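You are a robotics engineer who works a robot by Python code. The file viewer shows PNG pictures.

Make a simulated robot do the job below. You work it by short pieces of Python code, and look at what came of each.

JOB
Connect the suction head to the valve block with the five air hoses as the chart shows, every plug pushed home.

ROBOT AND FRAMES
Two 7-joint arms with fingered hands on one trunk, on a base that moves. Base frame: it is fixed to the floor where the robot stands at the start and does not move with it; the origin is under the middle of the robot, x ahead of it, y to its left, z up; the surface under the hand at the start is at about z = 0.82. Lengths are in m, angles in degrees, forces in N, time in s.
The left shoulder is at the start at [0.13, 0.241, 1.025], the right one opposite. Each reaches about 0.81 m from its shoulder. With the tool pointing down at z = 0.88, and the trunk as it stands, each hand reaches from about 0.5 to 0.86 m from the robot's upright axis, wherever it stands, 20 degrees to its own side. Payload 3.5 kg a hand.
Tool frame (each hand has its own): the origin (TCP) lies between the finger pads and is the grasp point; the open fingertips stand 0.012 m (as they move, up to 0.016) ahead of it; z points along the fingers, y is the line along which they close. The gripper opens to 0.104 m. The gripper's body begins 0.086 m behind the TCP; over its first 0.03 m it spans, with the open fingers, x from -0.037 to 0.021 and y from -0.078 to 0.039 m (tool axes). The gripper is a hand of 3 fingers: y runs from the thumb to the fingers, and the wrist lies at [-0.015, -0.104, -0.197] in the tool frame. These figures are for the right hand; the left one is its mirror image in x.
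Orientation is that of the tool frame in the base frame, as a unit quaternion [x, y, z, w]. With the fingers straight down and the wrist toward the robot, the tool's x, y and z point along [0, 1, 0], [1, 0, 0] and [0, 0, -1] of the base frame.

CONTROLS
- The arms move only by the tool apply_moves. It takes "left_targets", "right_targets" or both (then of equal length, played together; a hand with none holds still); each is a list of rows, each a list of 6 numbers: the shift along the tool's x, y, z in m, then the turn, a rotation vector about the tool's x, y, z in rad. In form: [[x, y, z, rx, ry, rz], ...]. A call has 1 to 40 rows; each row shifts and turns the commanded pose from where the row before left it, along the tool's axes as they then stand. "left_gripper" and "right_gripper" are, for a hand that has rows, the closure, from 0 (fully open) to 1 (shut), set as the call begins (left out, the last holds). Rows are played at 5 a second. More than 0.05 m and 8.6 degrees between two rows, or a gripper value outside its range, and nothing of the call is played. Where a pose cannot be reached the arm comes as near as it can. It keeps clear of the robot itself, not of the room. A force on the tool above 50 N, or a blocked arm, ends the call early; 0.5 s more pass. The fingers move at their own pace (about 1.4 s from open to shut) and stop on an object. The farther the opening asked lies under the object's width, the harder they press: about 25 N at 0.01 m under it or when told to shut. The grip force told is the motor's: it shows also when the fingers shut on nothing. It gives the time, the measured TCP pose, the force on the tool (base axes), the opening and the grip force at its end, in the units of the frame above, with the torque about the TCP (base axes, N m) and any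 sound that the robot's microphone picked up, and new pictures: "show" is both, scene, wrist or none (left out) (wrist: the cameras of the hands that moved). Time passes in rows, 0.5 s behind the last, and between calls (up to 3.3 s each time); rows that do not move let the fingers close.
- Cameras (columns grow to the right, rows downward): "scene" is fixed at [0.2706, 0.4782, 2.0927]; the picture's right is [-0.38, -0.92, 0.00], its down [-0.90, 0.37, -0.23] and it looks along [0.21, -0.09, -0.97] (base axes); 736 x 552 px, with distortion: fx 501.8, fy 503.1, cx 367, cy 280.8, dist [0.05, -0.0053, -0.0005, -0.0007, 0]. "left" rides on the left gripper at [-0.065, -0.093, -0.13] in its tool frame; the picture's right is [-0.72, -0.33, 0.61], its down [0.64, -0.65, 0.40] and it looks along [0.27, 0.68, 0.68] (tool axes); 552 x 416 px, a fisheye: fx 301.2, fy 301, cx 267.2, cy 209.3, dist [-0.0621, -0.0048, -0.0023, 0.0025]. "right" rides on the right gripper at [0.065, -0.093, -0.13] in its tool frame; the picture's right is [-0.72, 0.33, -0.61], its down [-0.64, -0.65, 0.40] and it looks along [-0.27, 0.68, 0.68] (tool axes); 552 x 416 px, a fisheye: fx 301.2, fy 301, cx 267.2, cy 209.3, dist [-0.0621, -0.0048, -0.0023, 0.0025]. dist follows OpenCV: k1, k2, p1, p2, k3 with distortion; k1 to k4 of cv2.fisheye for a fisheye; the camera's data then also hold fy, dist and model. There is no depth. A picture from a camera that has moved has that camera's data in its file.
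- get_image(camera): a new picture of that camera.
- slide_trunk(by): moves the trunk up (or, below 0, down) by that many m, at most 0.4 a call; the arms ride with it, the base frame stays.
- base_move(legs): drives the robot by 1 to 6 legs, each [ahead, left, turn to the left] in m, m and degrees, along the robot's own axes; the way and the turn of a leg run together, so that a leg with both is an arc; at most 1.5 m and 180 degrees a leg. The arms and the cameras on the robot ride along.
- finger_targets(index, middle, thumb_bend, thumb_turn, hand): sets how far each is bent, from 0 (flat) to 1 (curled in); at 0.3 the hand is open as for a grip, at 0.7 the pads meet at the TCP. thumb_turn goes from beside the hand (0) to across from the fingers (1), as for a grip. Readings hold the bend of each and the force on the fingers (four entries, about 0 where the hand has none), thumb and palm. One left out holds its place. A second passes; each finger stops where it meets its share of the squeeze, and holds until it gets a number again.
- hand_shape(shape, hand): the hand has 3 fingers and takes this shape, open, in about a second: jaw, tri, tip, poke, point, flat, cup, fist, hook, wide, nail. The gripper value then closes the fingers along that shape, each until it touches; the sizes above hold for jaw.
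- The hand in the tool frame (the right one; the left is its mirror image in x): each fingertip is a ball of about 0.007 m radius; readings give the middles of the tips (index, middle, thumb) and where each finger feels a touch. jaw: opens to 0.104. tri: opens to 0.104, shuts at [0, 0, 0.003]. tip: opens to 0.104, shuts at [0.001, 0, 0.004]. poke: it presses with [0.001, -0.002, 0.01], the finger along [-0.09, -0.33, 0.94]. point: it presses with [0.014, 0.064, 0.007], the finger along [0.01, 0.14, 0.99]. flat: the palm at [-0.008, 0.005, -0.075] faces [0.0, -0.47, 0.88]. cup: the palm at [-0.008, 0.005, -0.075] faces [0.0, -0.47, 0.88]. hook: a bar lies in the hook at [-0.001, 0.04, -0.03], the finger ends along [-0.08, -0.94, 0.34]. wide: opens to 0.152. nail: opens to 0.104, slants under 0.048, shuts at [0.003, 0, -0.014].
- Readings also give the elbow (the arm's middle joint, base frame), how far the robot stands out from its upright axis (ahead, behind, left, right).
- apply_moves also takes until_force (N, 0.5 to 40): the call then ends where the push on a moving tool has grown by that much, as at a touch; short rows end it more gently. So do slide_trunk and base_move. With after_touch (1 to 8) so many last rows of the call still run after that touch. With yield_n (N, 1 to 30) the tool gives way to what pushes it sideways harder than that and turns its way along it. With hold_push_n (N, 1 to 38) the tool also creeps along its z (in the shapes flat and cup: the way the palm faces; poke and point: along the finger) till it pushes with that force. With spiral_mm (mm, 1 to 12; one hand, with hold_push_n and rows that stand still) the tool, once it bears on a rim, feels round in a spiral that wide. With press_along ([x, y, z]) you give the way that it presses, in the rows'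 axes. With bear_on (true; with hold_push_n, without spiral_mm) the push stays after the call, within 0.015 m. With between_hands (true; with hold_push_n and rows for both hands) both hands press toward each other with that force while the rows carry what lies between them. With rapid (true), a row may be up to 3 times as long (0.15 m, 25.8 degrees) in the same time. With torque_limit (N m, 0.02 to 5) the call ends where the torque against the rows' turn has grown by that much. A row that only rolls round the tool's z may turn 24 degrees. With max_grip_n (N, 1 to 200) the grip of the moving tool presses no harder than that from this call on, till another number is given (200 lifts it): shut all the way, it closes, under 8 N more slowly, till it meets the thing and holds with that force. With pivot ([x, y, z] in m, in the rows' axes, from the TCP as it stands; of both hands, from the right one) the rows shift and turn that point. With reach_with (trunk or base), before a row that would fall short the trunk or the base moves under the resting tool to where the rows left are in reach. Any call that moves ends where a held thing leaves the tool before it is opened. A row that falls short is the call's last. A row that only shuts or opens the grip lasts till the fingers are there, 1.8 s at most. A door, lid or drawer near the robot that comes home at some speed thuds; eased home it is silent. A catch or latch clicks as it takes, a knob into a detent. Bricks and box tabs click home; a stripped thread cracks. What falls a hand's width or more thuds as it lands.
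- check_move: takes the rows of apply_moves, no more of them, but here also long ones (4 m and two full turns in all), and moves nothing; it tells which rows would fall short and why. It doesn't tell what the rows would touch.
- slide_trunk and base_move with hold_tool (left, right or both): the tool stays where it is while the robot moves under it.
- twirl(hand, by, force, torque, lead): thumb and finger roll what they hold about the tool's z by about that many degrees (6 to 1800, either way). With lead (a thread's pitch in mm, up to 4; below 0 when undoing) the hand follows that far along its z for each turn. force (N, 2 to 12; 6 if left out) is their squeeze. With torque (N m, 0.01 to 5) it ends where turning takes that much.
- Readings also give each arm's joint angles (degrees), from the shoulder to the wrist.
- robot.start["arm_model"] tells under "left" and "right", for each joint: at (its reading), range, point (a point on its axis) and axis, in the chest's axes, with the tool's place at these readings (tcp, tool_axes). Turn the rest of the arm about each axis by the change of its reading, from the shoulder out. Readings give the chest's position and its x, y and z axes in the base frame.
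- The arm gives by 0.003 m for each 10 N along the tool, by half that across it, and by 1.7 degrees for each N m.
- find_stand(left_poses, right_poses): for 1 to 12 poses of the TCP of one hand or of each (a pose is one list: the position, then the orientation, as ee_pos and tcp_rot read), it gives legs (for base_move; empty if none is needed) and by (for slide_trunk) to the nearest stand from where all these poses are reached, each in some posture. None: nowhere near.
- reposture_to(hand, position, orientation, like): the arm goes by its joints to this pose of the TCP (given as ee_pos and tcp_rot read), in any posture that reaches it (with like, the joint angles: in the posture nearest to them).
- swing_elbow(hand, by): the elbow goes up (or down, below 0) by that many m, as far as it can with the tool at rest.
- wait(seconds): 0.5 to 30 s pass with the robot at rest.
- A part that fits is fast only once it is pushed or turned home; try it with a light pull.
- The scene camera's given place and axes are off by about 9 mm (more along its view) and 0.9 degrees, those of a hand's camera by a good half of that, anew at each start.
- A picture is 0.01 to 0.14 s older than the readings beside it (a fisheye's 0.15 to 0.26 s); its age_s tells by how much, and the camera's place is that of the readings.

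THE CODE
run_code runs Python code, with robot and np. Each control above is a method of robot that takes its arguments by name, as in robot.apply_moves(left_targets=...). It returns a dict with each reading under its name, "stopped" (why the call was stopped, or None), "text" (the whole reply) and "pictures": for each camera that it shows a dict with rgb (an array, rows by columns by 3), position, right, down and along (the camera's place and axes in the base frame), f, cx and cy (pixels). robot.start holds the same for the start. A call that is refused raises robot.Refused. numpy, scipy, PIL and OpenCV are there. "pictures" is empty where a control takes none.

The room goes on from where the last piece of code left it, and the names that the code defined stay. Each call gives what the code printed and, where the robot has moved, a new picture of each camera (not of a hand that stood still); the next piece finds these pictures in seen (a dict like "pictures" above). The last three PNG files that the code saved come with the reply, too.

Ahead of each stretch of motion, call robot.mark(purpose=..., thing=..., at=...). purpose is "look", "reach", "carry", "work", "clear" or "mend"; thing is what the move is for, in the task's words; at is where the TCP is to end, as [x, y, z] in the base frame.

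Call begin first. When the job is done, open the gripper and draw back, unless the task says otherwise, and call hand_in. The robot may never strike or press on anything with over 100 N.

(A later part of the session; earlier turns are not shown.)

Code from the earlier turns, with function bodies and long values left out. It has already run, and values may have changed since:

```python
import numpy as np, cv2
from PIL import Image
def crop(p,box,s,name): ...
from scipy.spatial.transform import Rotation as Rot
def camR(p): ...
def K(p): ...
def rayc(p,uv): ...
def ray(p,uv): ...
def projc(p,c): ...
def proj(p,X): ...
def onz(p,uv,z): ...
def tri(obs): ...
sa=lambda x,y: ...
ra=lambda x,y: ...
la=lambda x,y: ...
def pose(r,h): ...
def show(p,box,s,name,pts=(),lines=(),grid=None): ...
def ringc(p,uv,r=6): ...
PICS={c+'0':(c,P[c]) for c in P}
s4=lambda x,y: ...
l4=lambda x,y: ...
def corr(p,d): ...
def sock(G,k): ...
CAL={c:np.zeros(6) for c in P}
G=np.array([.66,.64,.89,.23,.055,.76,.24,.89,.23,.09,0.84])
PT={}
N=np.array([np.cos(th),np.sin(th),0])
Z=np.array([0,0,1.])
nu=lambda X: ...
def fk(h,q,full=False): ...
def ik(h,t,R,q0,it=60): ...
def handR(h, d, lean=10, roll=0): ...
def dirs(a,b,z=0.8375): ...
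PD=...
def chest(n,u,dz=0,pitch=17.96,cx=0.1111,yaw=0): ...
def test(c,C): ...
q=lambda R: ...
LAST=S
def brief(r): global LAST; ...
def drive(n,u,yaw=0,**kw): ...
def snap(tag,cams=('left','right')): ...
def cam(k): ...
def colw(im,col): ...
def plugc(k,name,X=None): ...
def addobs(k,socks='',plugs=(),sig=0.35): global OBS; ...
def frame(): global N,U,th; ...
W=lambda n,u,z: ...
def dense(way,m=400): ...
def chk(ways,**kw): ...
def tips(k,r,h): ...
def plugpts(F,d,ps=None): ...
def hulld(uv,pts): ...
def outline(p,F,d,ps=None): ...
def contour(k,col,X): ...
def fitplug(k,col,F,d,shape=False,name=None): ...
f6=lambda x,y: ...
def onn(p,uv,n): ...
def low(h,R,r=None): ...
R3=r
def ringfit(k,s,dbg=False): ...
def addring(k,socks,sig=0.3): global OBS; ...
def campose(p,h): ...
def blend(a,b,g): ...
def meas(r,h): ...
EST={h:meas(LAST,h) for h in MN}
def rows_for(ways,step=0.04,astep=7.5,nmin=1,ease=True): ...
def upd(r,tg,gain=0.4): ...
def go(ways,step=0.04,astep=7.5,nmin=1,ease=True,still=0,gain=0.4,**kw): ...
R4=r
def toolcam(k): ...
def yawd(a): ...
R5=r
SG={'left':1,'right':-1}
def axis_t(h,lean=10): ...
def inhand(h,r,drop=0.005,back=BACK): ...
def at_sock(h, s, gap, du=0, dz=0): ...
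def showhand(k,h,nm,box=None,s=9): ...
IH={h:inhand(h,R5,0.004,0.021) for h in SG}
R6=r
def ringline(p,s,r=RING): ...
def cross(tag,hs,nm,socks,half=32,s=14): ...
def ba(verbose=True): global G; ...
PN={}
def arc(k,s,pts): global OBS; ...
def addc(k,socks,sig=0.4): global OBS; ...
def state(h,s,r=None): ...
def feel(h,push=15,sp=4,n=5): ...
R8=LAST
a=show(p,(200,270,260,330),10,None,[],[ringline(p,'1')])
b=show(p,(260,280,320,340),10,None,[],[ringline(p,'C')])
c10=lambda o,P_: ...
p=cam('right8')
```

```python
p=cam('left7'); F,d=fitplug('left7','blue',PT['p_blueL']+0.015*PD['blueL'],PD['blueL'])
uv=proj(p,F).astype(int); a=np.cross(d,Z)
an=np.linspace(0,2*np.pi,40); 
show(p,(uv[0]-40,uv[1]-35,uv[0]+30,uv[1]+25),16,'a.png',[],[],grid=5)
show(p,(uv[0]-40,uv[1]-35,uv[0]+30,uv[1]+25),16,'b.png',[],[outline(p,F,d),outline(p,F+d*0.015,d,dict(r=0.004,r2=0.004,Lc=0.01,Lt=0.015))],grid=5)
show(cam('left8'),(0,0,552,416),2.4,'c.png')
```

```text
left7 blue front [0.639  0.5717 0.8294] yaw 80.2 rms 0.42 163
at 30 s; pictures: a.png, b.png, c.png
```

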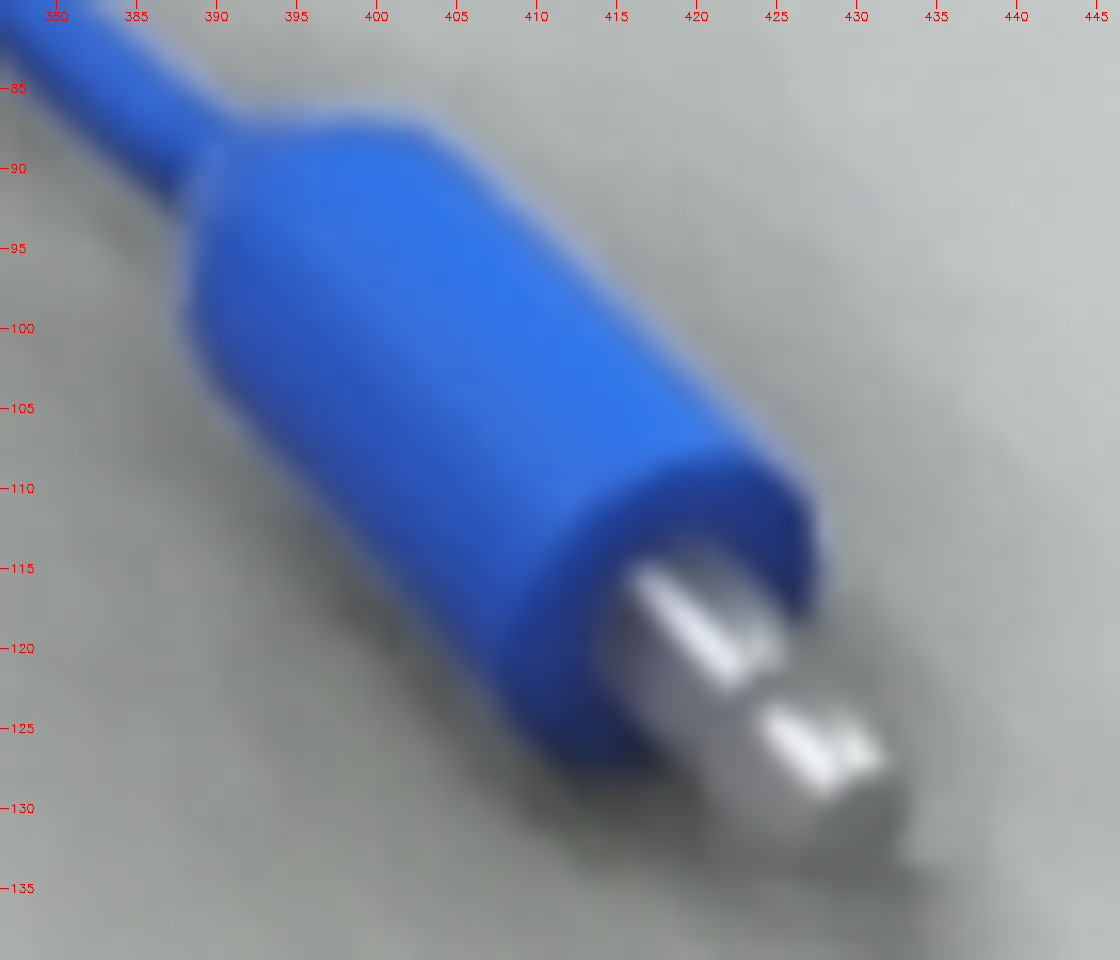

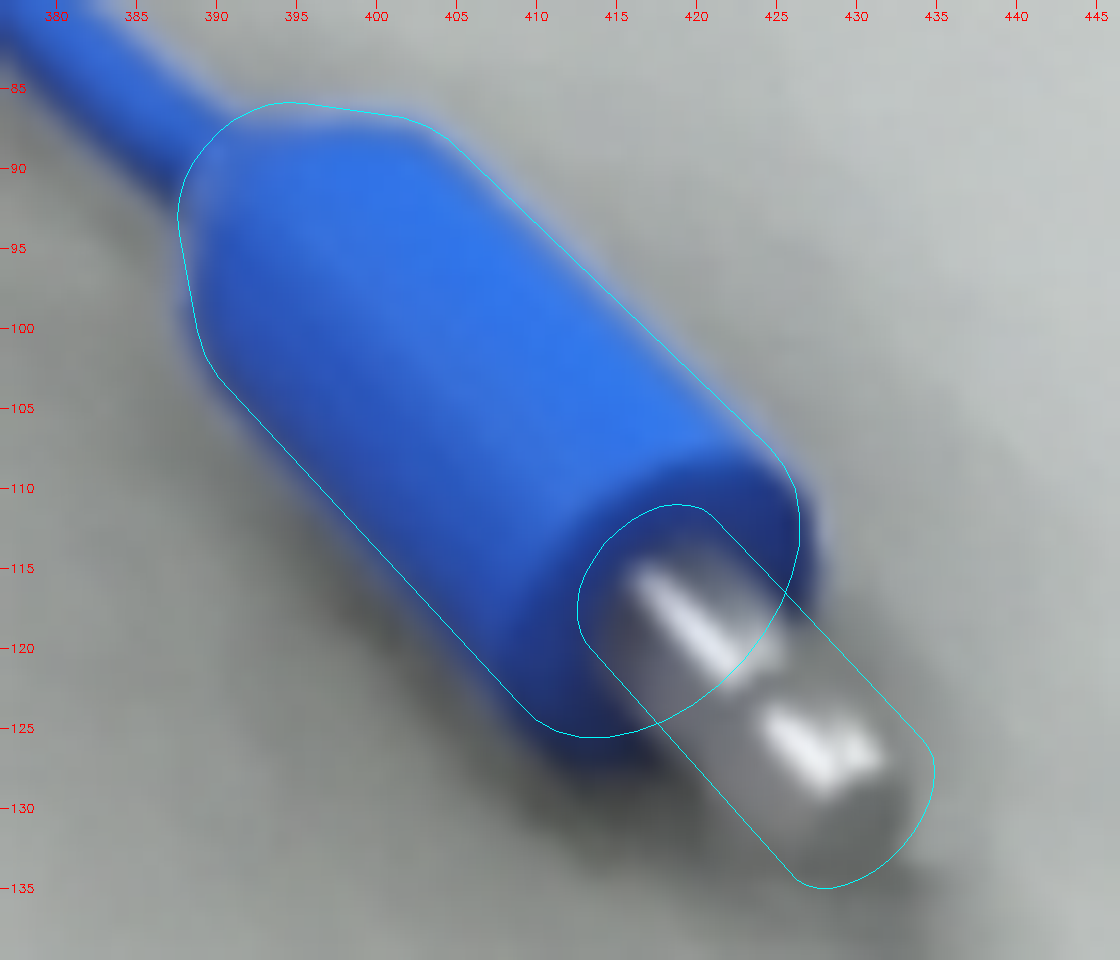

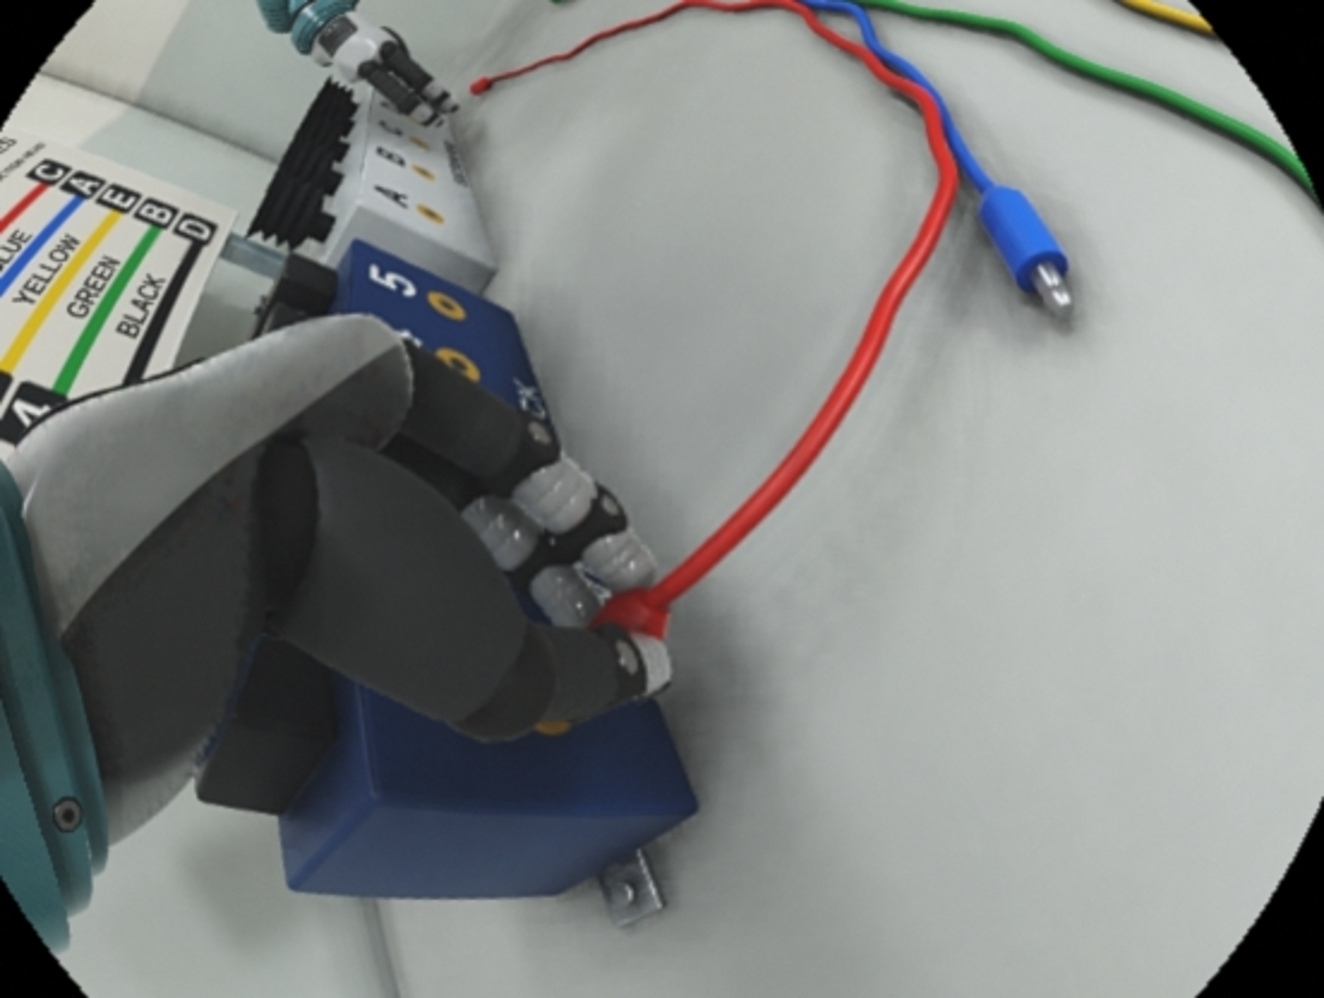

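```python
def camn(k): c,p=PICS[k]; return corr(p,CAL[c]+PN.get(k,0))
ims=[]
for k in('left7','left8'):
    p=cam(k); c=contour(k,'red',onz(p,(262,253),0.87))
    ims.append(show(p,(238,230,288,275),14,None,[(*q,0.08) for q in c],grid=5))
Image.fromarray(np.hstack(ims)).save('a.png')
```

```text
at 30 s; pictures: a.png
```

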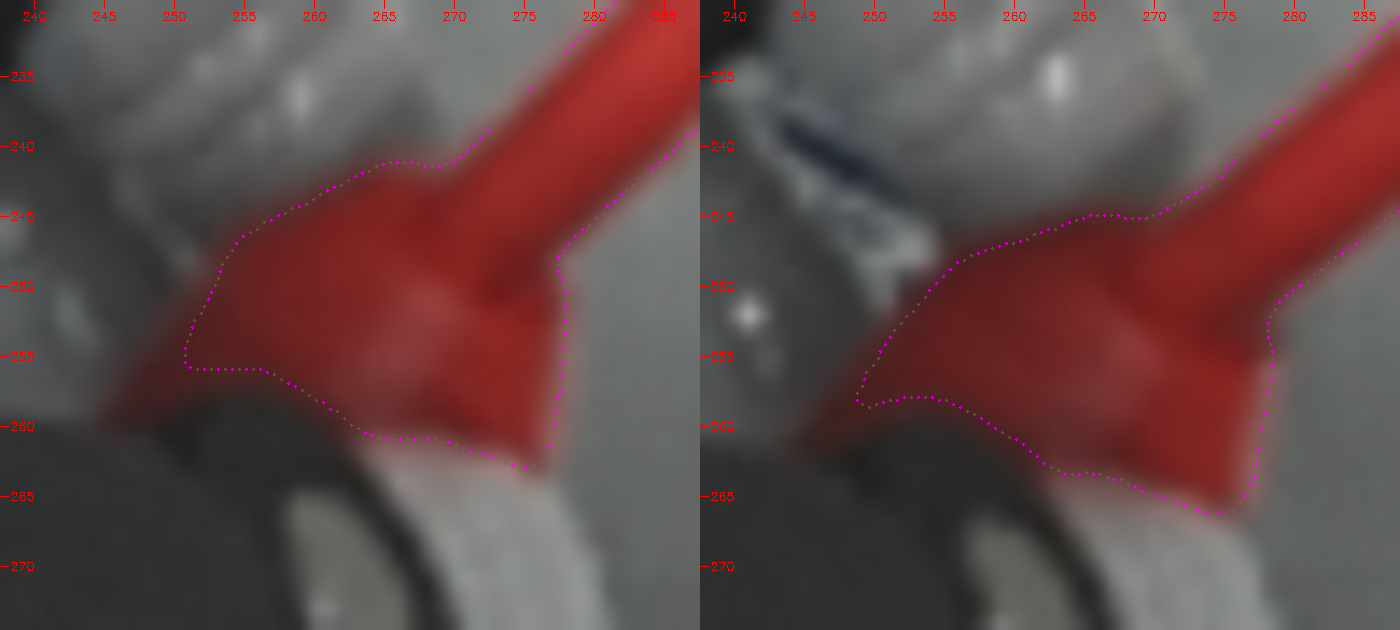

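```python
F,a=inhand('left',R5,0.0053,0.022); tip=F+0.014*a; tip[1]=-0.0012
a=a+np.array([0,-0.04,0]); a/=np.linalg.norm(a); IH['left']=(tip-0.014*a,a)
state('left','1',R8)
robot.mark(purpose='mend',thing='red plug into valve port 1',at=at_sock('left','1',0.0)[0].tolist())
r=go({'left':[at_sock('left','1',0.018)]},nmin=2)
r=go({'left':[at_sock('left','1',0.0)]},step=0.002,ease=False,until_force=5)
state('left','1'); snap('9'); R9=r
cross('9',['left'],'a.png',dict(left='1',right='C'),24,14)
Image.fromarray(np.hstack([showhand('left8','left',None,(215,220,305,330),7),showhand('left9','left',None,(215,220,305,330),7)])).save('b.png')
```

```text
left front - socket (mm) [-16.3   3.4  -2.2] F [ 0.1 -0.  -0.7] M [ 0.02 -0.01  0.01] tips [[-0.007, 0.0108, 0.0033], [0.0108, 0.0127, 0.0032], [0.0014, -0.0117, 0.0029]] [9.9, 5.0, 0.0, 0.0, 15.2, 0.0]
t 30.9 stopped: None | base [0.0612, 0.274, 13.3] trunk [-0.128, 0.626]
  left nuz [0.7624 0.5889 0.8741] F [ 1.1  0.3 -0.4] w 0.0114 g 17.3 q [-61, 132, 77, 56, 136, -80, -92] elb [0.47 0.7  1.06]
  right nuz [0.762  0.0534 0.8738] F [-0.2 -0.1  0. ] w 0.0 g 25.0 q [108, 42, -82, 74, 116, -71, -65] elb [ 0.49 -0.17  1.03]
  > left joints allow a turn about the tool's z of: [20.0, -200.0]
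  err left [ 0.1 -1.4 -1.1] [ 0.03 -0.1  -0.15] ff [10.5, 4.2, 0.0, 0.0, 14.6, 0.1]
t 32.9 stopped: stopped in row 7 (left hand): the force on the tool changed by as much as was asked; the commanded pose now lies on the row's line, as far along as the tool got | base [0.0587, 0.2708, 13.3] trunk [-0.128, 0.626]
  left nuz [0.7709 0.5889 0.8757] F [ 0.6 -0.5  0.5] w 0.0104 g 24.3 q [-61, 134, 77, 52, 136, -81, -94] elb [0.48 0.69 1.06]
  right nuz [0.7622 0.0534 0.8736] F [ 0.4 -0.5 -0.4] w 0.0 g 25.3 q [108, 42, -82, 74, 116, -71, -65] elb [ 0.49 -0.17  1.03]
  > left joints allow a turn about the tool's z of: [20.0, -190.0]
  > stopped in row 7 (left hand): the force on the tool changed by as much as was asked; the commanded pose now lies on the row's line, as far along as the tool got
  est left [0.771  0.5888 0.8752]
   left front - socket (mm) [-9.1 -1.4  0.3] F [ 0.6 -0.5  0.5] M [ 0.01 -0.03  0.01] tips [[-0.0074, 0.0107, 0.0031], [0.0105, 0.0121, 0.0032], [-0.0001, -0.0117, 0.0031]] [13.0, 6.4, 0.1, 0.1, 19.9, 0.0]
at 33 s; pictures: scene, left, a.png, b.png
```

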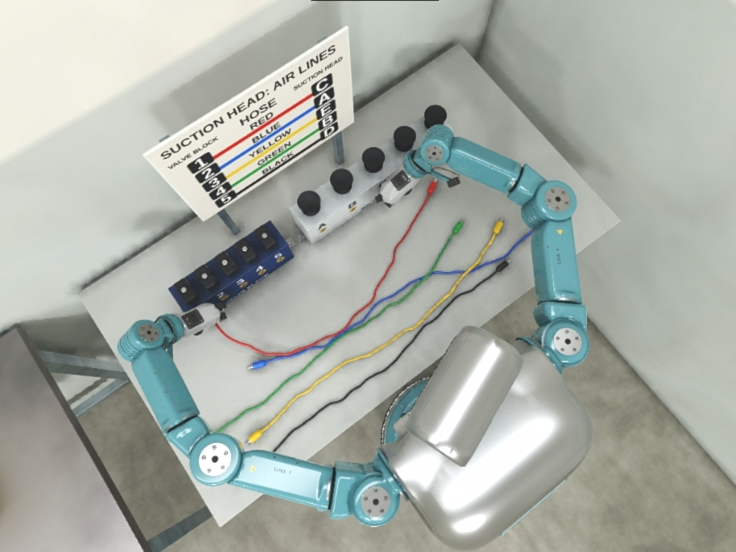

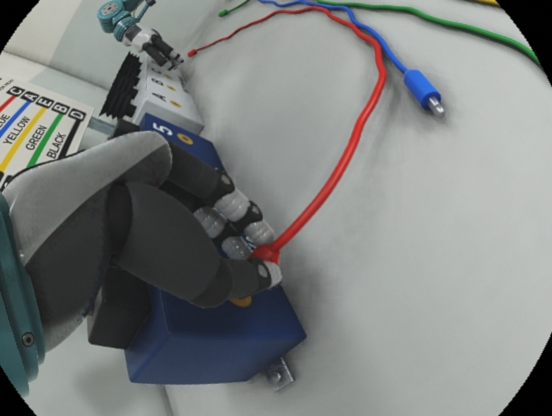

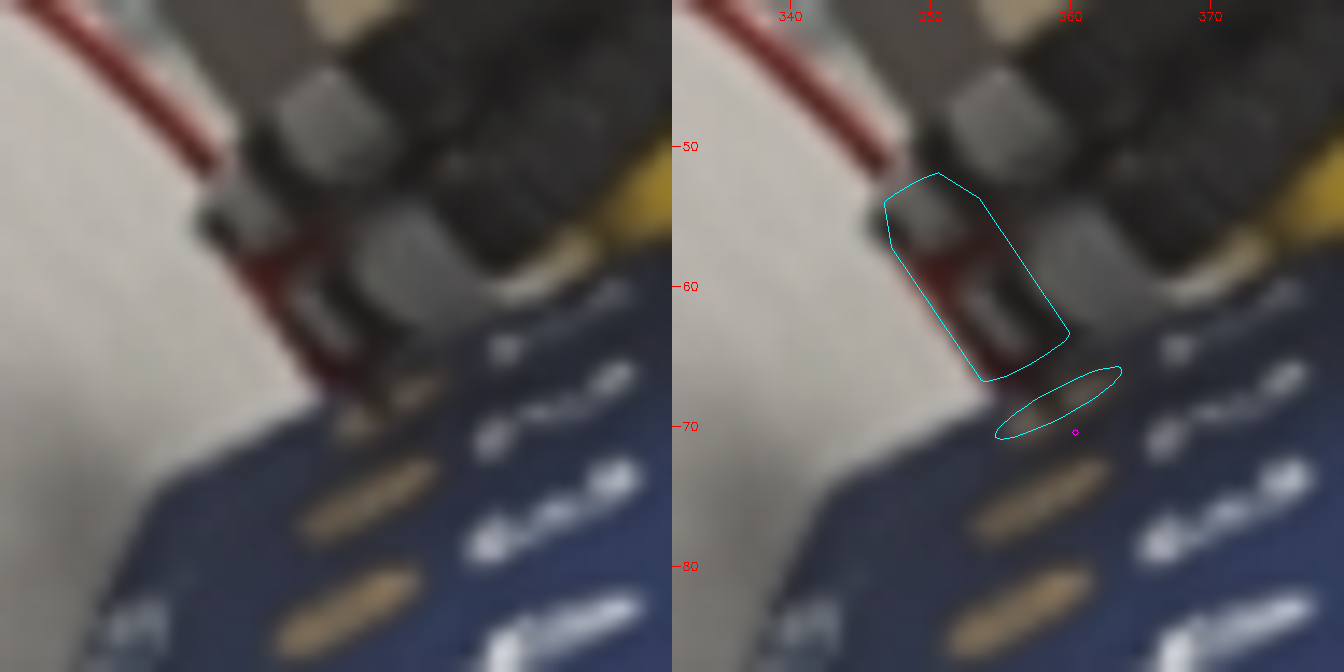

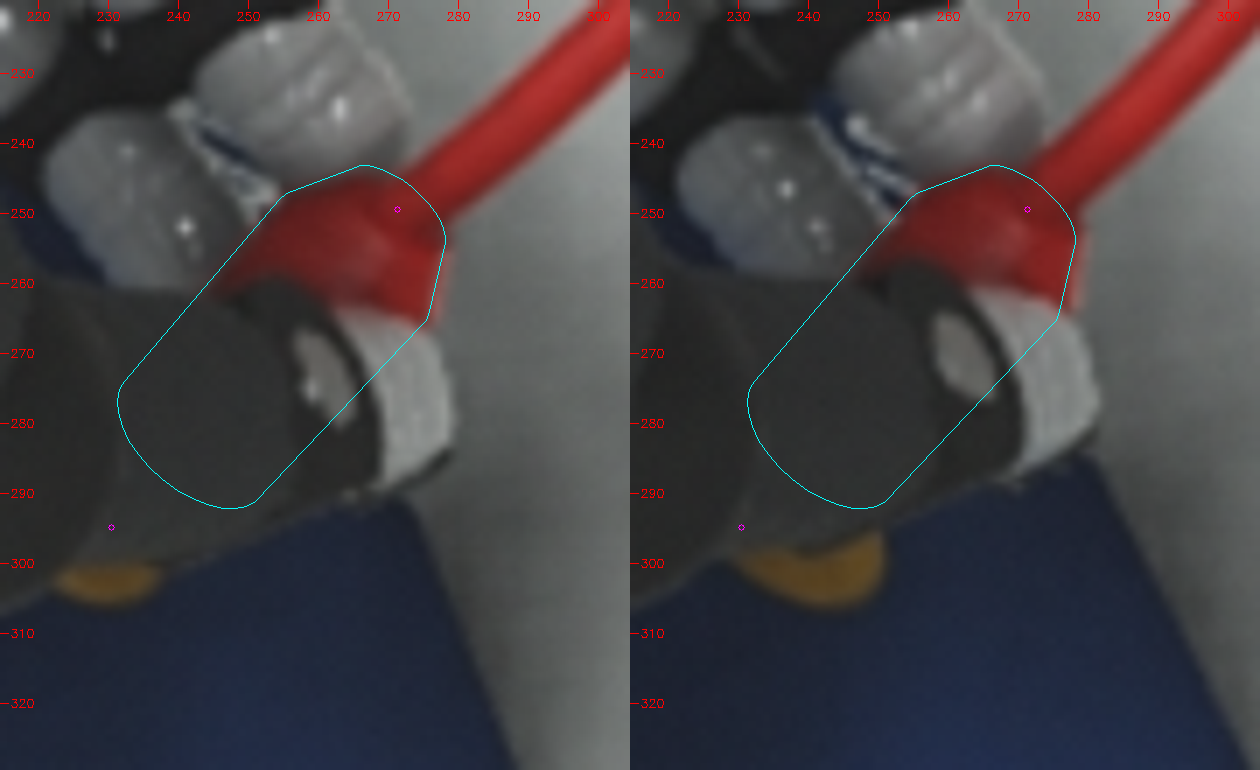

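```python
def along(h,d,**kw):
    t,R=EST[h]; return go({h:[(t+d*N,R)]},ease=False,**kw)
robot.mark(purpose='work',thing='red plug into valve port 1',at=at_sock('left','1',0.0)[0].tolist())
r=along('left',0.016,step=0.002,until_force=16)
state('left','1'); snap('10'); R10=r
cross('10',['left'],'a.png',dict(left='1',right='C'),24,14)
Image.fromarray(np.hstack([showhand('left9','left',None,(215,220,305,330),7),showhand('left10','left',None,(215,220,305,330),7)])).save('b.png')
```

```text
t 34.9 stopped: stopped in row 8 (left hand): the force on the tool changed by as much as was asked; the commanded pose now lies on the row's line, as far along as the tool got | base [0.0588, 0.2708, 13.3] trunk [-0.128, 0.626]
  left nuz [0.7723 0.59   0.8757] F [-5.7  0.4  2.2] w 0.0103 g 24.8 q [-62, 136, 77, 48, 137, -83, -95] elb [0.48 0.68 1.06]
  right nuz [0.7617 0.0534 0.8741] F [-0.4 -0.2  0.4] w 0.0 g 24.9 q [108, 42, -82, 74, 116, -71, -65] elb [ 0.49 -0.17  1.03]
  > left joints allow a turn about the tool's z of: [10.0, -70.0]
  > stopped in row 8 (left hand): the force on the tool changed by as much as was asked; the commanded pose now lies on the row's line, as far along as the tool got
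  est left [0.7725 0.59   0.8756]
   left front - socket (mm) [-7.8 -0.4  0.4] F [-5.7  0.4  2.2] M [ 0.04  0.   -0.07] tips [[-0.007, 0.0128, 0.0038], [0.0105, 0.0121, 0.0032], [-0.0008, -0.0102, 0.0019]] [15.8, 8.1, 0.0, 0.0, 22.1, 0.0]
at 35 s; pictures: scene, a.png, b.png
```

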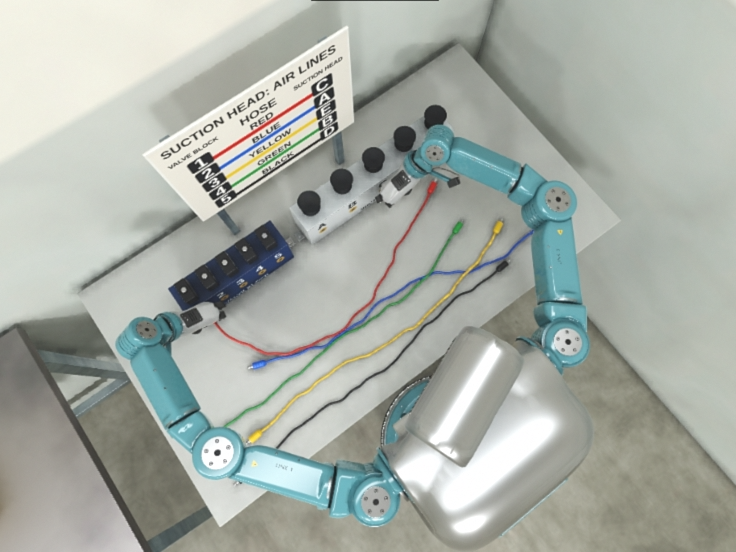

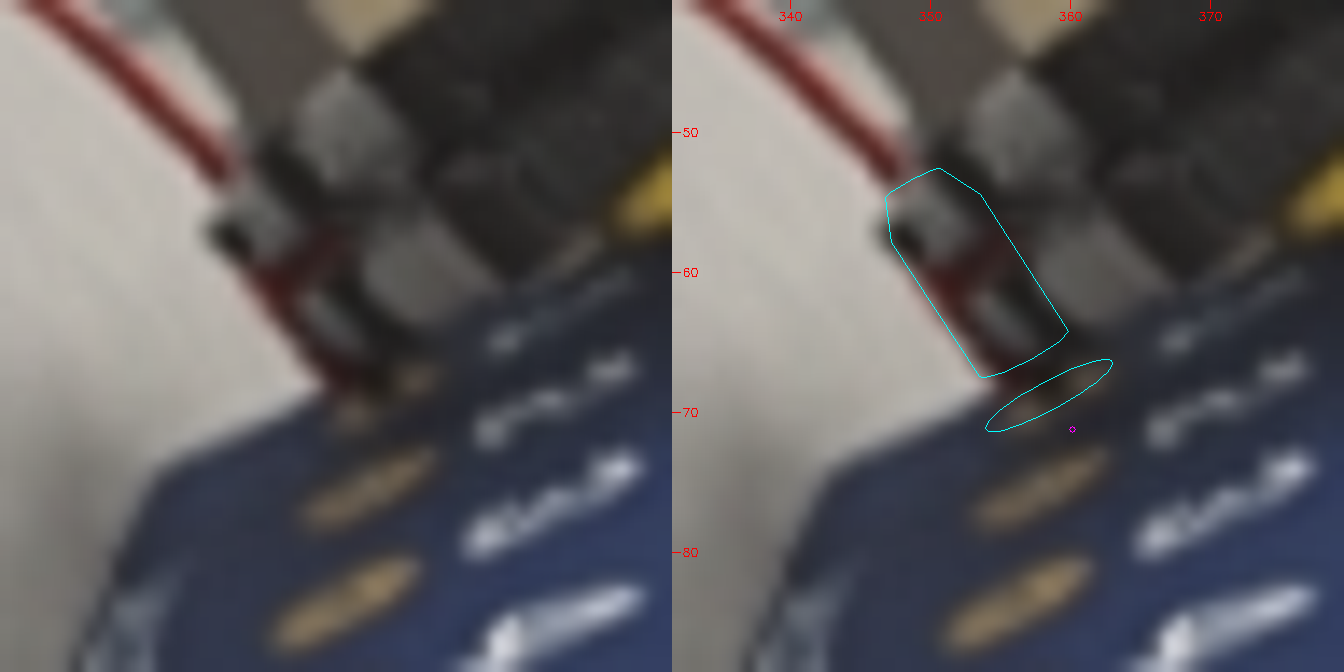

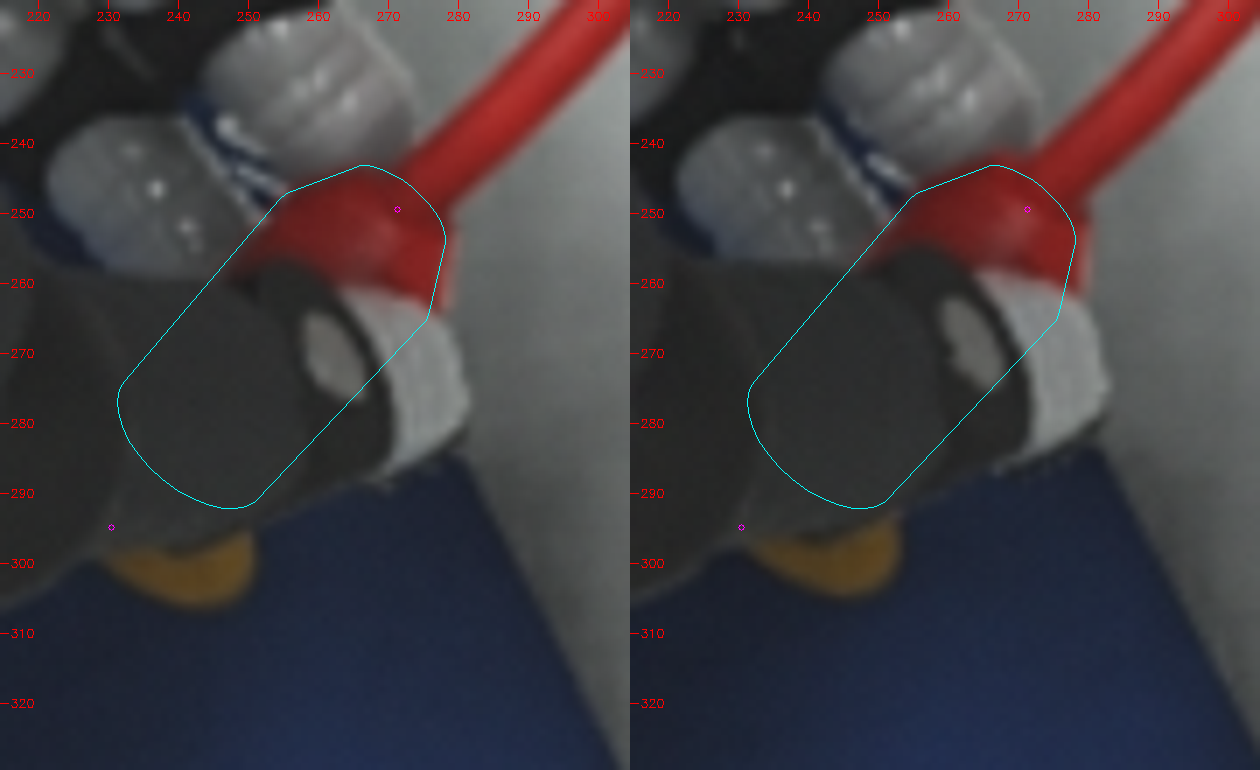

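```python
def att(h,r):
    t,R=pose(r,h); return nu(np.degrees(Rot.from_matrix(R@handR(h,N,10).T).as_rotvec())).round(2)
for nm,r in(('6',R6),('8',R8),('9',R9),('10',R10)):
    C=np.array(r['chest axes']).T; c=np.array(r['chest position']); t,R=fk('left',r['left_joint angles'])
    print(nm,'att',att('left',r),'tcp',nu(pose(r,'left')[0]),'fk',nu(c+C@t),nu(np.degrees(Rot.from_matrix(C@R@handR('left',N,10).T).as_rotvec())).round(2),'chest',nu(c))
print(R10['text'])
```

```text
6 att [ 0.13 -0.06 -0.06] tcp [0.7569 0.5916 0.8698] fk [0.7589 0.5911 0.8709] [ 0.09 -0.09 -0.12] chest [0.2301 0.2525 1.034 ]
8 att [0.66 0.54 2.66] tcp [0.7641 0.5918 0.873 ] fk [0.765  0.5905 0.8733] [0.6  0.32 2.63] chest [0.2302 0.2526 1.034 ]
9 att [ 0.08 -0.26 -2.37] tcp [0.7709 0.5889 0.8757] fk [0.7722 0.5887 0.8757] [ 0.08 -0.25 -2.31] chest [0.2304 0.2525 1.034 ]
10 att [-0.14  0.46 -2.86] tcp [0.7723 0.59   0.8757] fk [0.7745 0.5881 0.8758] [-0.02  0.48 -2.95] chest [0.2297 0.2525 1.0341]
time: 34.9
left_ee_pos: [0.6201, 0.7484, 0.8757]
left_tcp_rot: [0.993, 0.088, 0.083, -0.006]
left_wrist_force: [-5.6, -0.9, 2.2]
left_moment: [0.04, 0.01, -0.07]
left_width: 0.0103
left_grasp_force: 24.8
left_shape: jaw
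left_bend: [0.66, 0.67, 0.66, 1.0]
left_finger forces: [15.8, 8.1, 0.0, 0.0, 22.1, 0.0]
left_fingertips: [[-0.007, 0.0128, 0.0038], [0.0105, 0.0121, 0.0032], [-0.0008, -0.0102, 0.0019]]
left_touch: [[-0.0068, 0.0088, 0.0044], [0.0112, 0.0082, 0.0044], [-0.0006, -0.0072, 0.0041]]
left_joint angles: [-62.0, 136.5, 77.1, 47.8, 136.7, -82.8, -95.0]
left_elbow: [0.3174, 0.7723, 1.0649]
right_ee_pos: [0.7302, 0.2231, 0.8741]
right_tcp_rot: [-0.112, 0.99, 0.009, 0.089]
right_wrist_force: [-0.3, -0.3, 0.4]
right_moment: [0.01, 0.01, -0.02]
right_width: 0.0
right_grasp_force: 24.9
right_shape: jaw
right_bend: [0.71, 0.72, 0.72, 1.0]
right_finger forces: [0.0, 0.1, 0.1, 0.0, 0.0, 0.1]
right_fingertips: [[0.0067, 0.0028, 0.0026], [-0.013, 0.0012, 0.0014], [-0.0022, 0.0004, 0.0012]]
right_joint angles: [108.1, 42.5, -82.1, 73.6, 115.6, -71.3, -64.8]
right_elbow: [0.5141, -0.0543, 1.0334]
left joints allow a turn about the tool's z of: [10.0, -70.0]
trunk travel left (down, up): [-0.128, 0.626]
robot x, y, heading: [0.0588, 0.2708, 13.3]
stands out: [0.687, 0.24, 0.503, 0.491]
chest position: [0.1671, 0.2976, 1.0341]
chest axes: [[0.9276, 0.2174, -0.3039], [-0.2281, 0.9736, 0.0001], [0.2958, 0.0693, 0.9527]]
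stopped in row 8 (left hand): the force on the tool changed by as much as was asked; the commanded pose now lies on the row's line, as far along as the tool got
at 35 s; pictures: none, as the robot has not moved
```

```python
t,R=EST['left']
for d in(0.015,0.025,0.04):
    rw=chk({'left':[(t+d*N,R)]},step=0.005,ease=False)
```

```text
4 rows: every row is in reach
left fingertips at the last pose, as now bent (base frame): [[0.634, 0.738, 0.87], [0.651, 0.743, 0.874], [0.635, 0.763, 0.873]]
6 rows: every row is in reach
left fingertips at the last pose, as now bent (base frame): [[0.644, 0.741, 0.87], [0.661, 0.745, 0.874], [0.645, 0.765, 0.873]]
9 rows: left hand would fall short: row 7, 8, 9 (row 7: joint 1, 2 at its end (1 is at the shoulder); short by 0.004 m and 0.0 degrees; the last pose is in reach with the trunk moved by -0.05 m; with reach_with the robot looks for a place from which the rows are in reach)
left fingertips at the last pose, as now bent (base frame): [[0.658, 0.744, 0.871], [0.675, 0.748, 0.875], [0.659, 0.769, 0.874]]
at 35 s; pictures: scene
```

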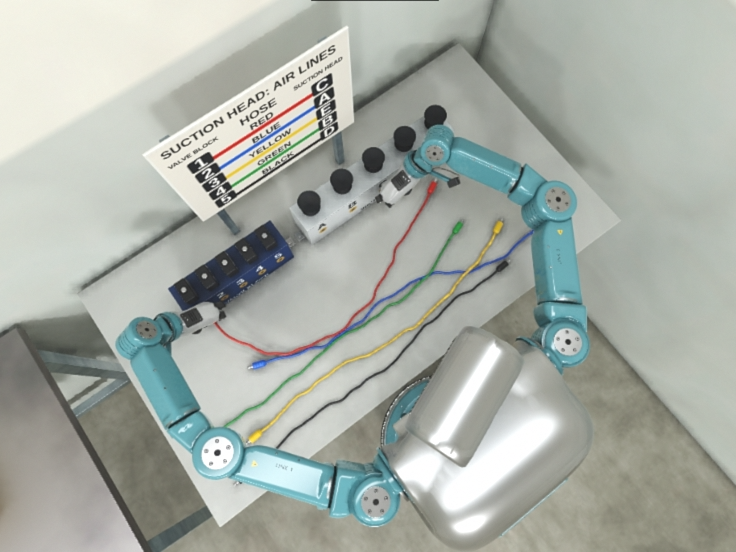

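```python
t,R=EST['left']; F,a=IH['left']; piv=t+R@(F+0.010*a); Q=Rot.from_rotvec(Z*np.radians(-2)).as_matrix()
t1=piv+Q@(t-piv)+0.0005*Z; R1=Q@R
r=go({'left':[(t1+0.005*N,R1),(t1+0.022*N,R1)]},step=0.002,ease=False,until_force=22)
state('left','1'); snap('11'); R11=r
cross('11',['left'],'a.png',dict(left='1',right='C'),24,14)
Image.fromarray(np.hstack([showhand('left10','left',None,(215,220,305,330),7),showhand('left11','left',None,(215,220,305,330),7)])).save('b.png')
```

```text
t 38.2 stopped: stopped in row 12 (left hand): the force on the tool changed by as much as was asked; the commanded pose now lies on the row's line, as far along as the tool got | base [0.0588, 0.2708, 13.3] trunk [-0.128, 0.626]
  left nuz [0.7859 0.5908 0.8785] F [-10.4   0.1   3.5] w 0.0109 g 25.5 q [-64, 144, 78, 33, 138, -90, -101] elb [0.5  0.65 1.06]
  right nuz [0.7617 0.0523 0.8748] F [-0.5  0.6 -0.1] w 0.0 g 25.0 q [108, 42, -82, 74, 116, -71, -65] elb [ 0.49 -0.17  1.03]
  > left joints allow a turn about the tool's z of: [0.0, -70.0]
  > heard: snap
  > stopped in row 12 (left hand): the force on the tool changed by as much as was asked; the commanded pose now lies on the row's line, as far along as the tool got
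  est left [0.7857 0.5902 0.8782]
   left front - socket (mm) [ 5.4 -1.1  2.9] F [-10.4   0.1   3.5] M [-0.04  0.02 -0.16] tips [[-0.0037, 0.0134, 0.0041], [0.01, 0.0107, 0.0034], [-0.0074, -0.01, 0.0018]] [14.6, 8.0, 0.0, 0.0, 20.6, 0.0]
at 38 s; pictures: scene, left, a.png, b.png
```

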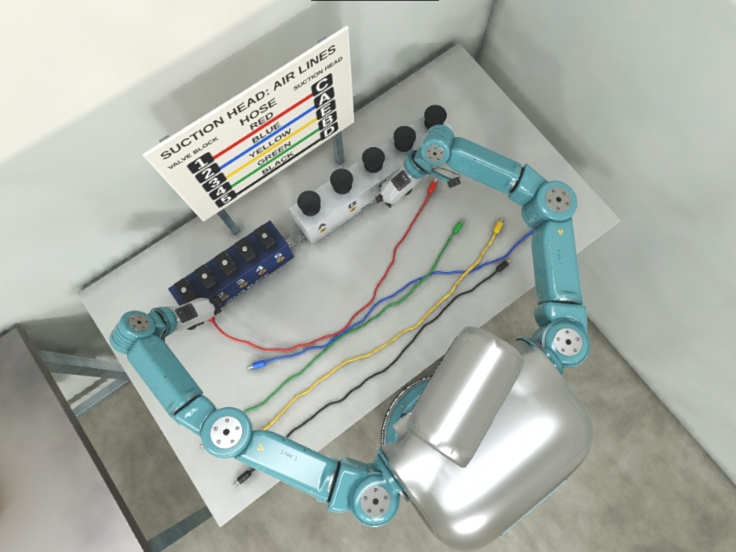

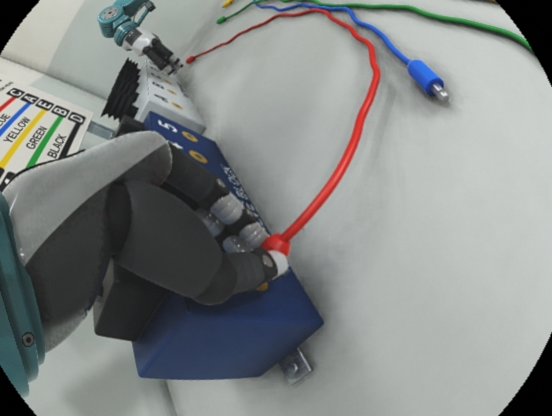

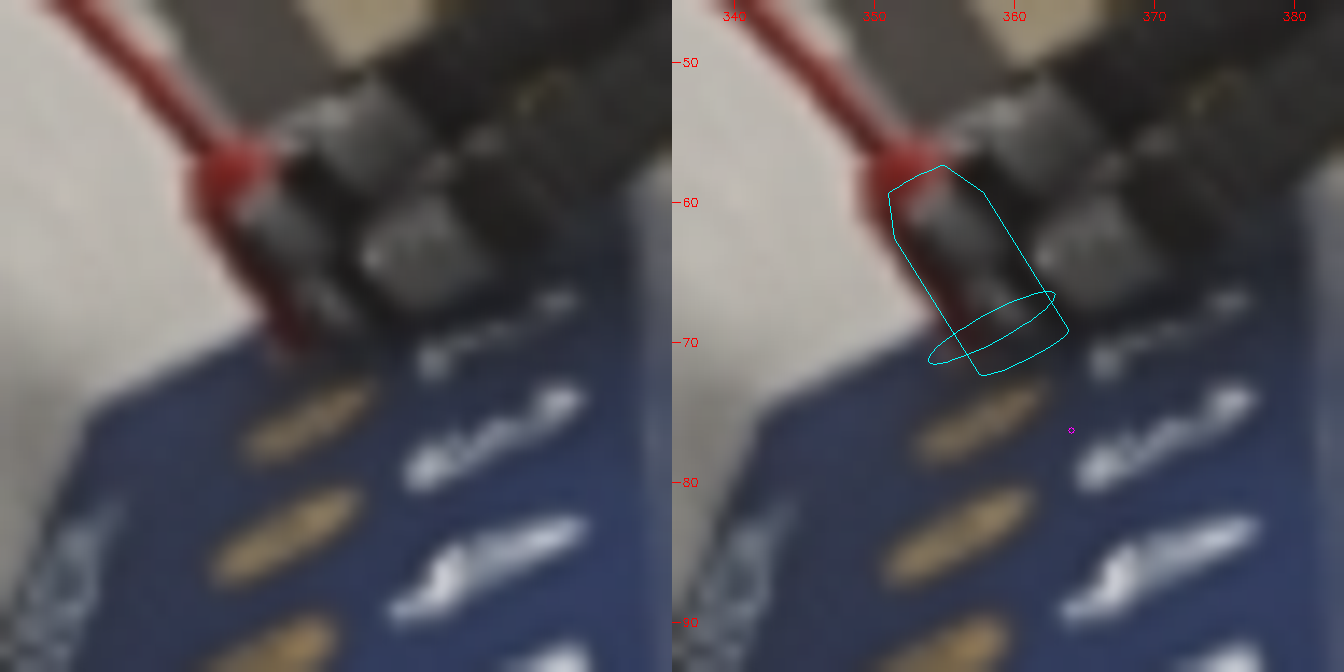

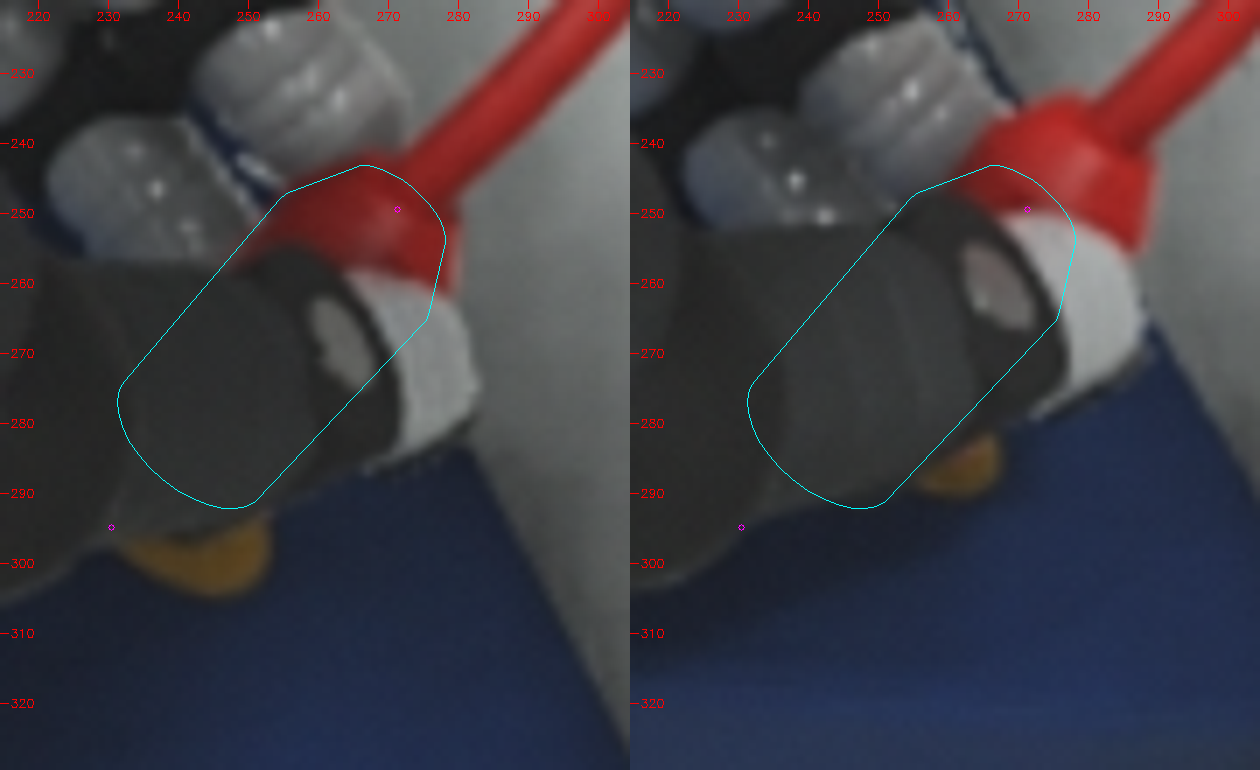

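```python
robot.mark(purpose='work',thing='light pull on red plug in valve port 1',at=(EST['left'][0]-0.008*N).tolist())
t,R=EST['left']
r=go({'left':[(t-0.014*N-0.002*Z,R)]},step=0.0015,ease=False,until_force=15)
state('left','1'); snap('12'); R12=r
cross('12',['left'],'a.png',dict(left='1',right='C'),24,14)
```

```text
t 40.5 stopped: None | base [0.0587, 0.2707, 13.3] trunk [-0.128, 0.626]
  left nuz [0.7806 0.5903 0.8766] F [12.6  0.6  6.3] w 0.0103 g 25.0 q [-62, 138, 78, 45, 137, -84, -98] elb [0.48 0.68 1.06]
  right nuz [0.7625 0.0519 0.8735] F [-0.9 -0.6 -0.2] w 0.0 g 25.5 q [108, 42, -82, 74, 116, -71, -65] elb [ 0.49 -0.17  1.03]
  > left joints allow a turn about the tool's z of: [10.0, -70.0]
  err left [8.9 0.6 0.7] [ 0.06 -1.49  1.12] ff [13.8, 7.7, 0.1, 0.0, 20.1, 0.0]
   left front - socket (mm) [ 0.5 -0.   2.2] F [12.6  0.6  6.3] M [-0.05 -0.11  0.04] tips [[-0.0055, 0.0129, 0.0045], [0.0105, 0.0111, 0.0026], [-0.0033, -0.0099, 0.002]] [13.8, 7.7, 0.1, 0.0, 20.1, 0.0]
at 41 s; pictures: scene, left, a.png
```

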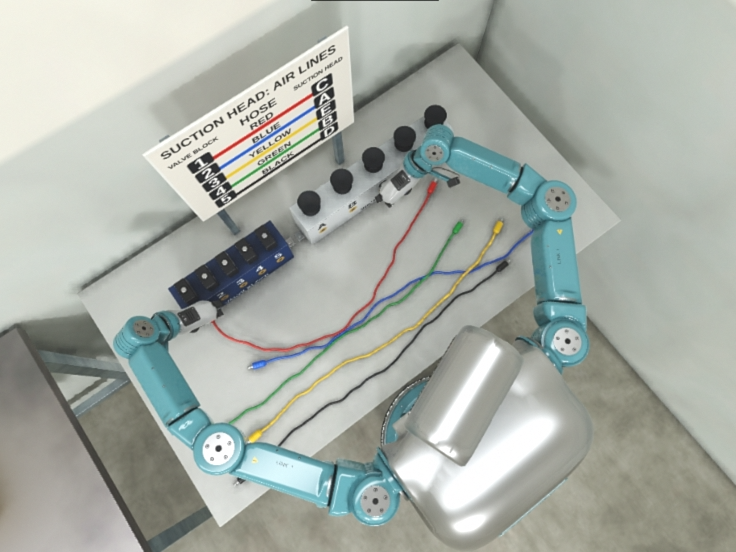

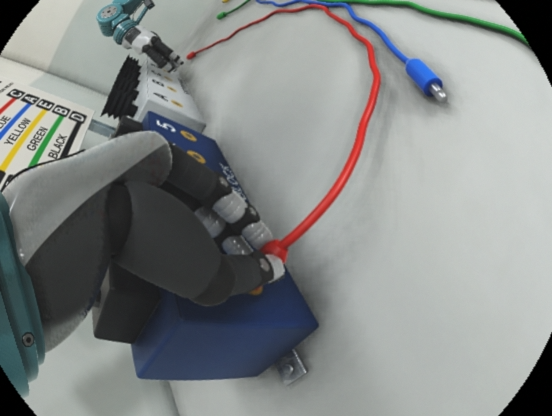

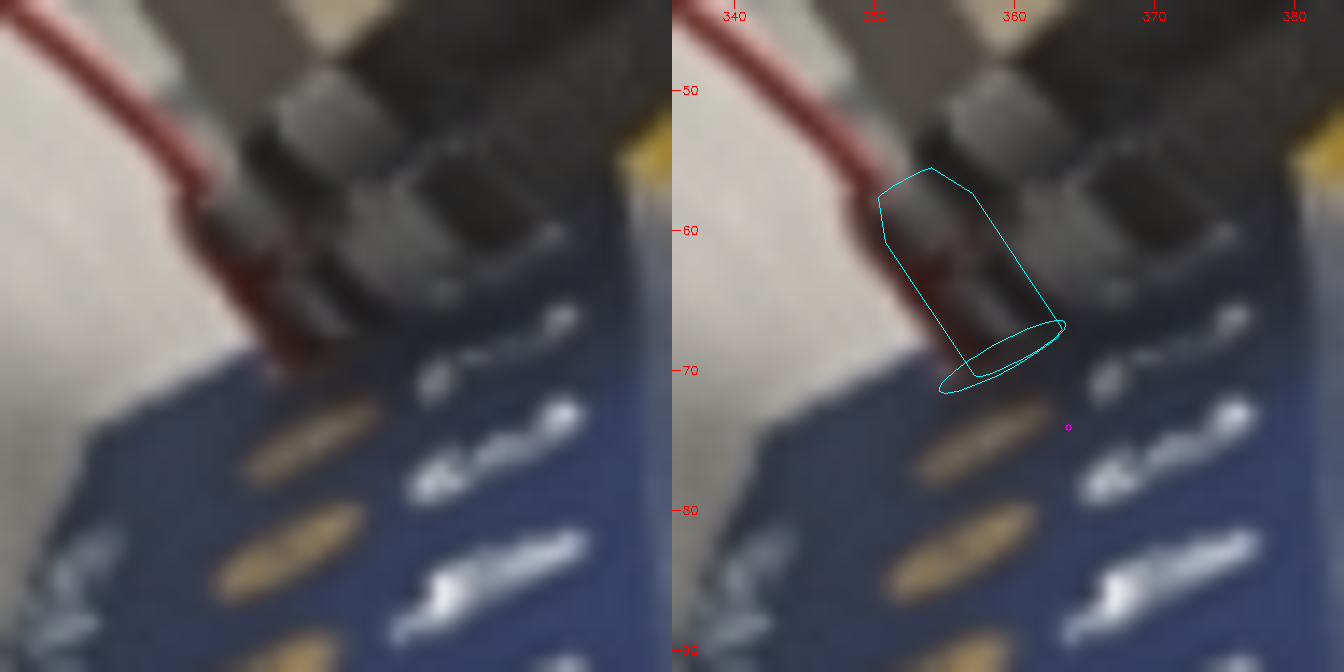

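```python
snap('12',('scene',))
sc=cam('scene12'); ZP=G[10]+0.008
X=onz(sc,(432,187),ZP); d=onz(sc,(435,180),ZP)-onz(sc,(428,194),ZP); d/=np.linalg.norm(d); print(nu(X),nu(d))
F,d=fitplug('scene12','red',X+0.015*d,d,False,'a.png')
F2,d2=fitplug('right12','red',F,d,False,'b.png')
LEAN=4; BACK=0.0188
def grasp(h,F,d,up=0.0):
    t=F-d*BACK; t=np.array([t[0],t[1],0.8333+up]); return t,handR(h,d,LEAN)
tg=grasp('right',F,d,0.04); print(nu(tg[0]))
t,R=EST['right']
rw=chk({'right':[(t+W(-0.02,-0.01,0.02),R),tg]},step=0.02)
```

```text
[ 0.7389 -0.0716  0.8299] [ 0.4578 -0.889   0.    ]
scene12 red front [ 0.7459 -0.0824  0.8294] yaw -62.4 rms 0.3 64 
right12 red front [ 0.7445 -0.083   0.8294] yaw -66.9 rms 0.35 222 
[ 0.7371 -0.0658  0.8733]
12 rows: every row is in reach
right fingertips at the last pose, as now bent (base frame): [[0.729, 0.109, 0.87], [0.742, 0.093, 0.872], [0.734, 0.101, 0.872]]
at 41 s; pictures: scene, a.png, b.png
```

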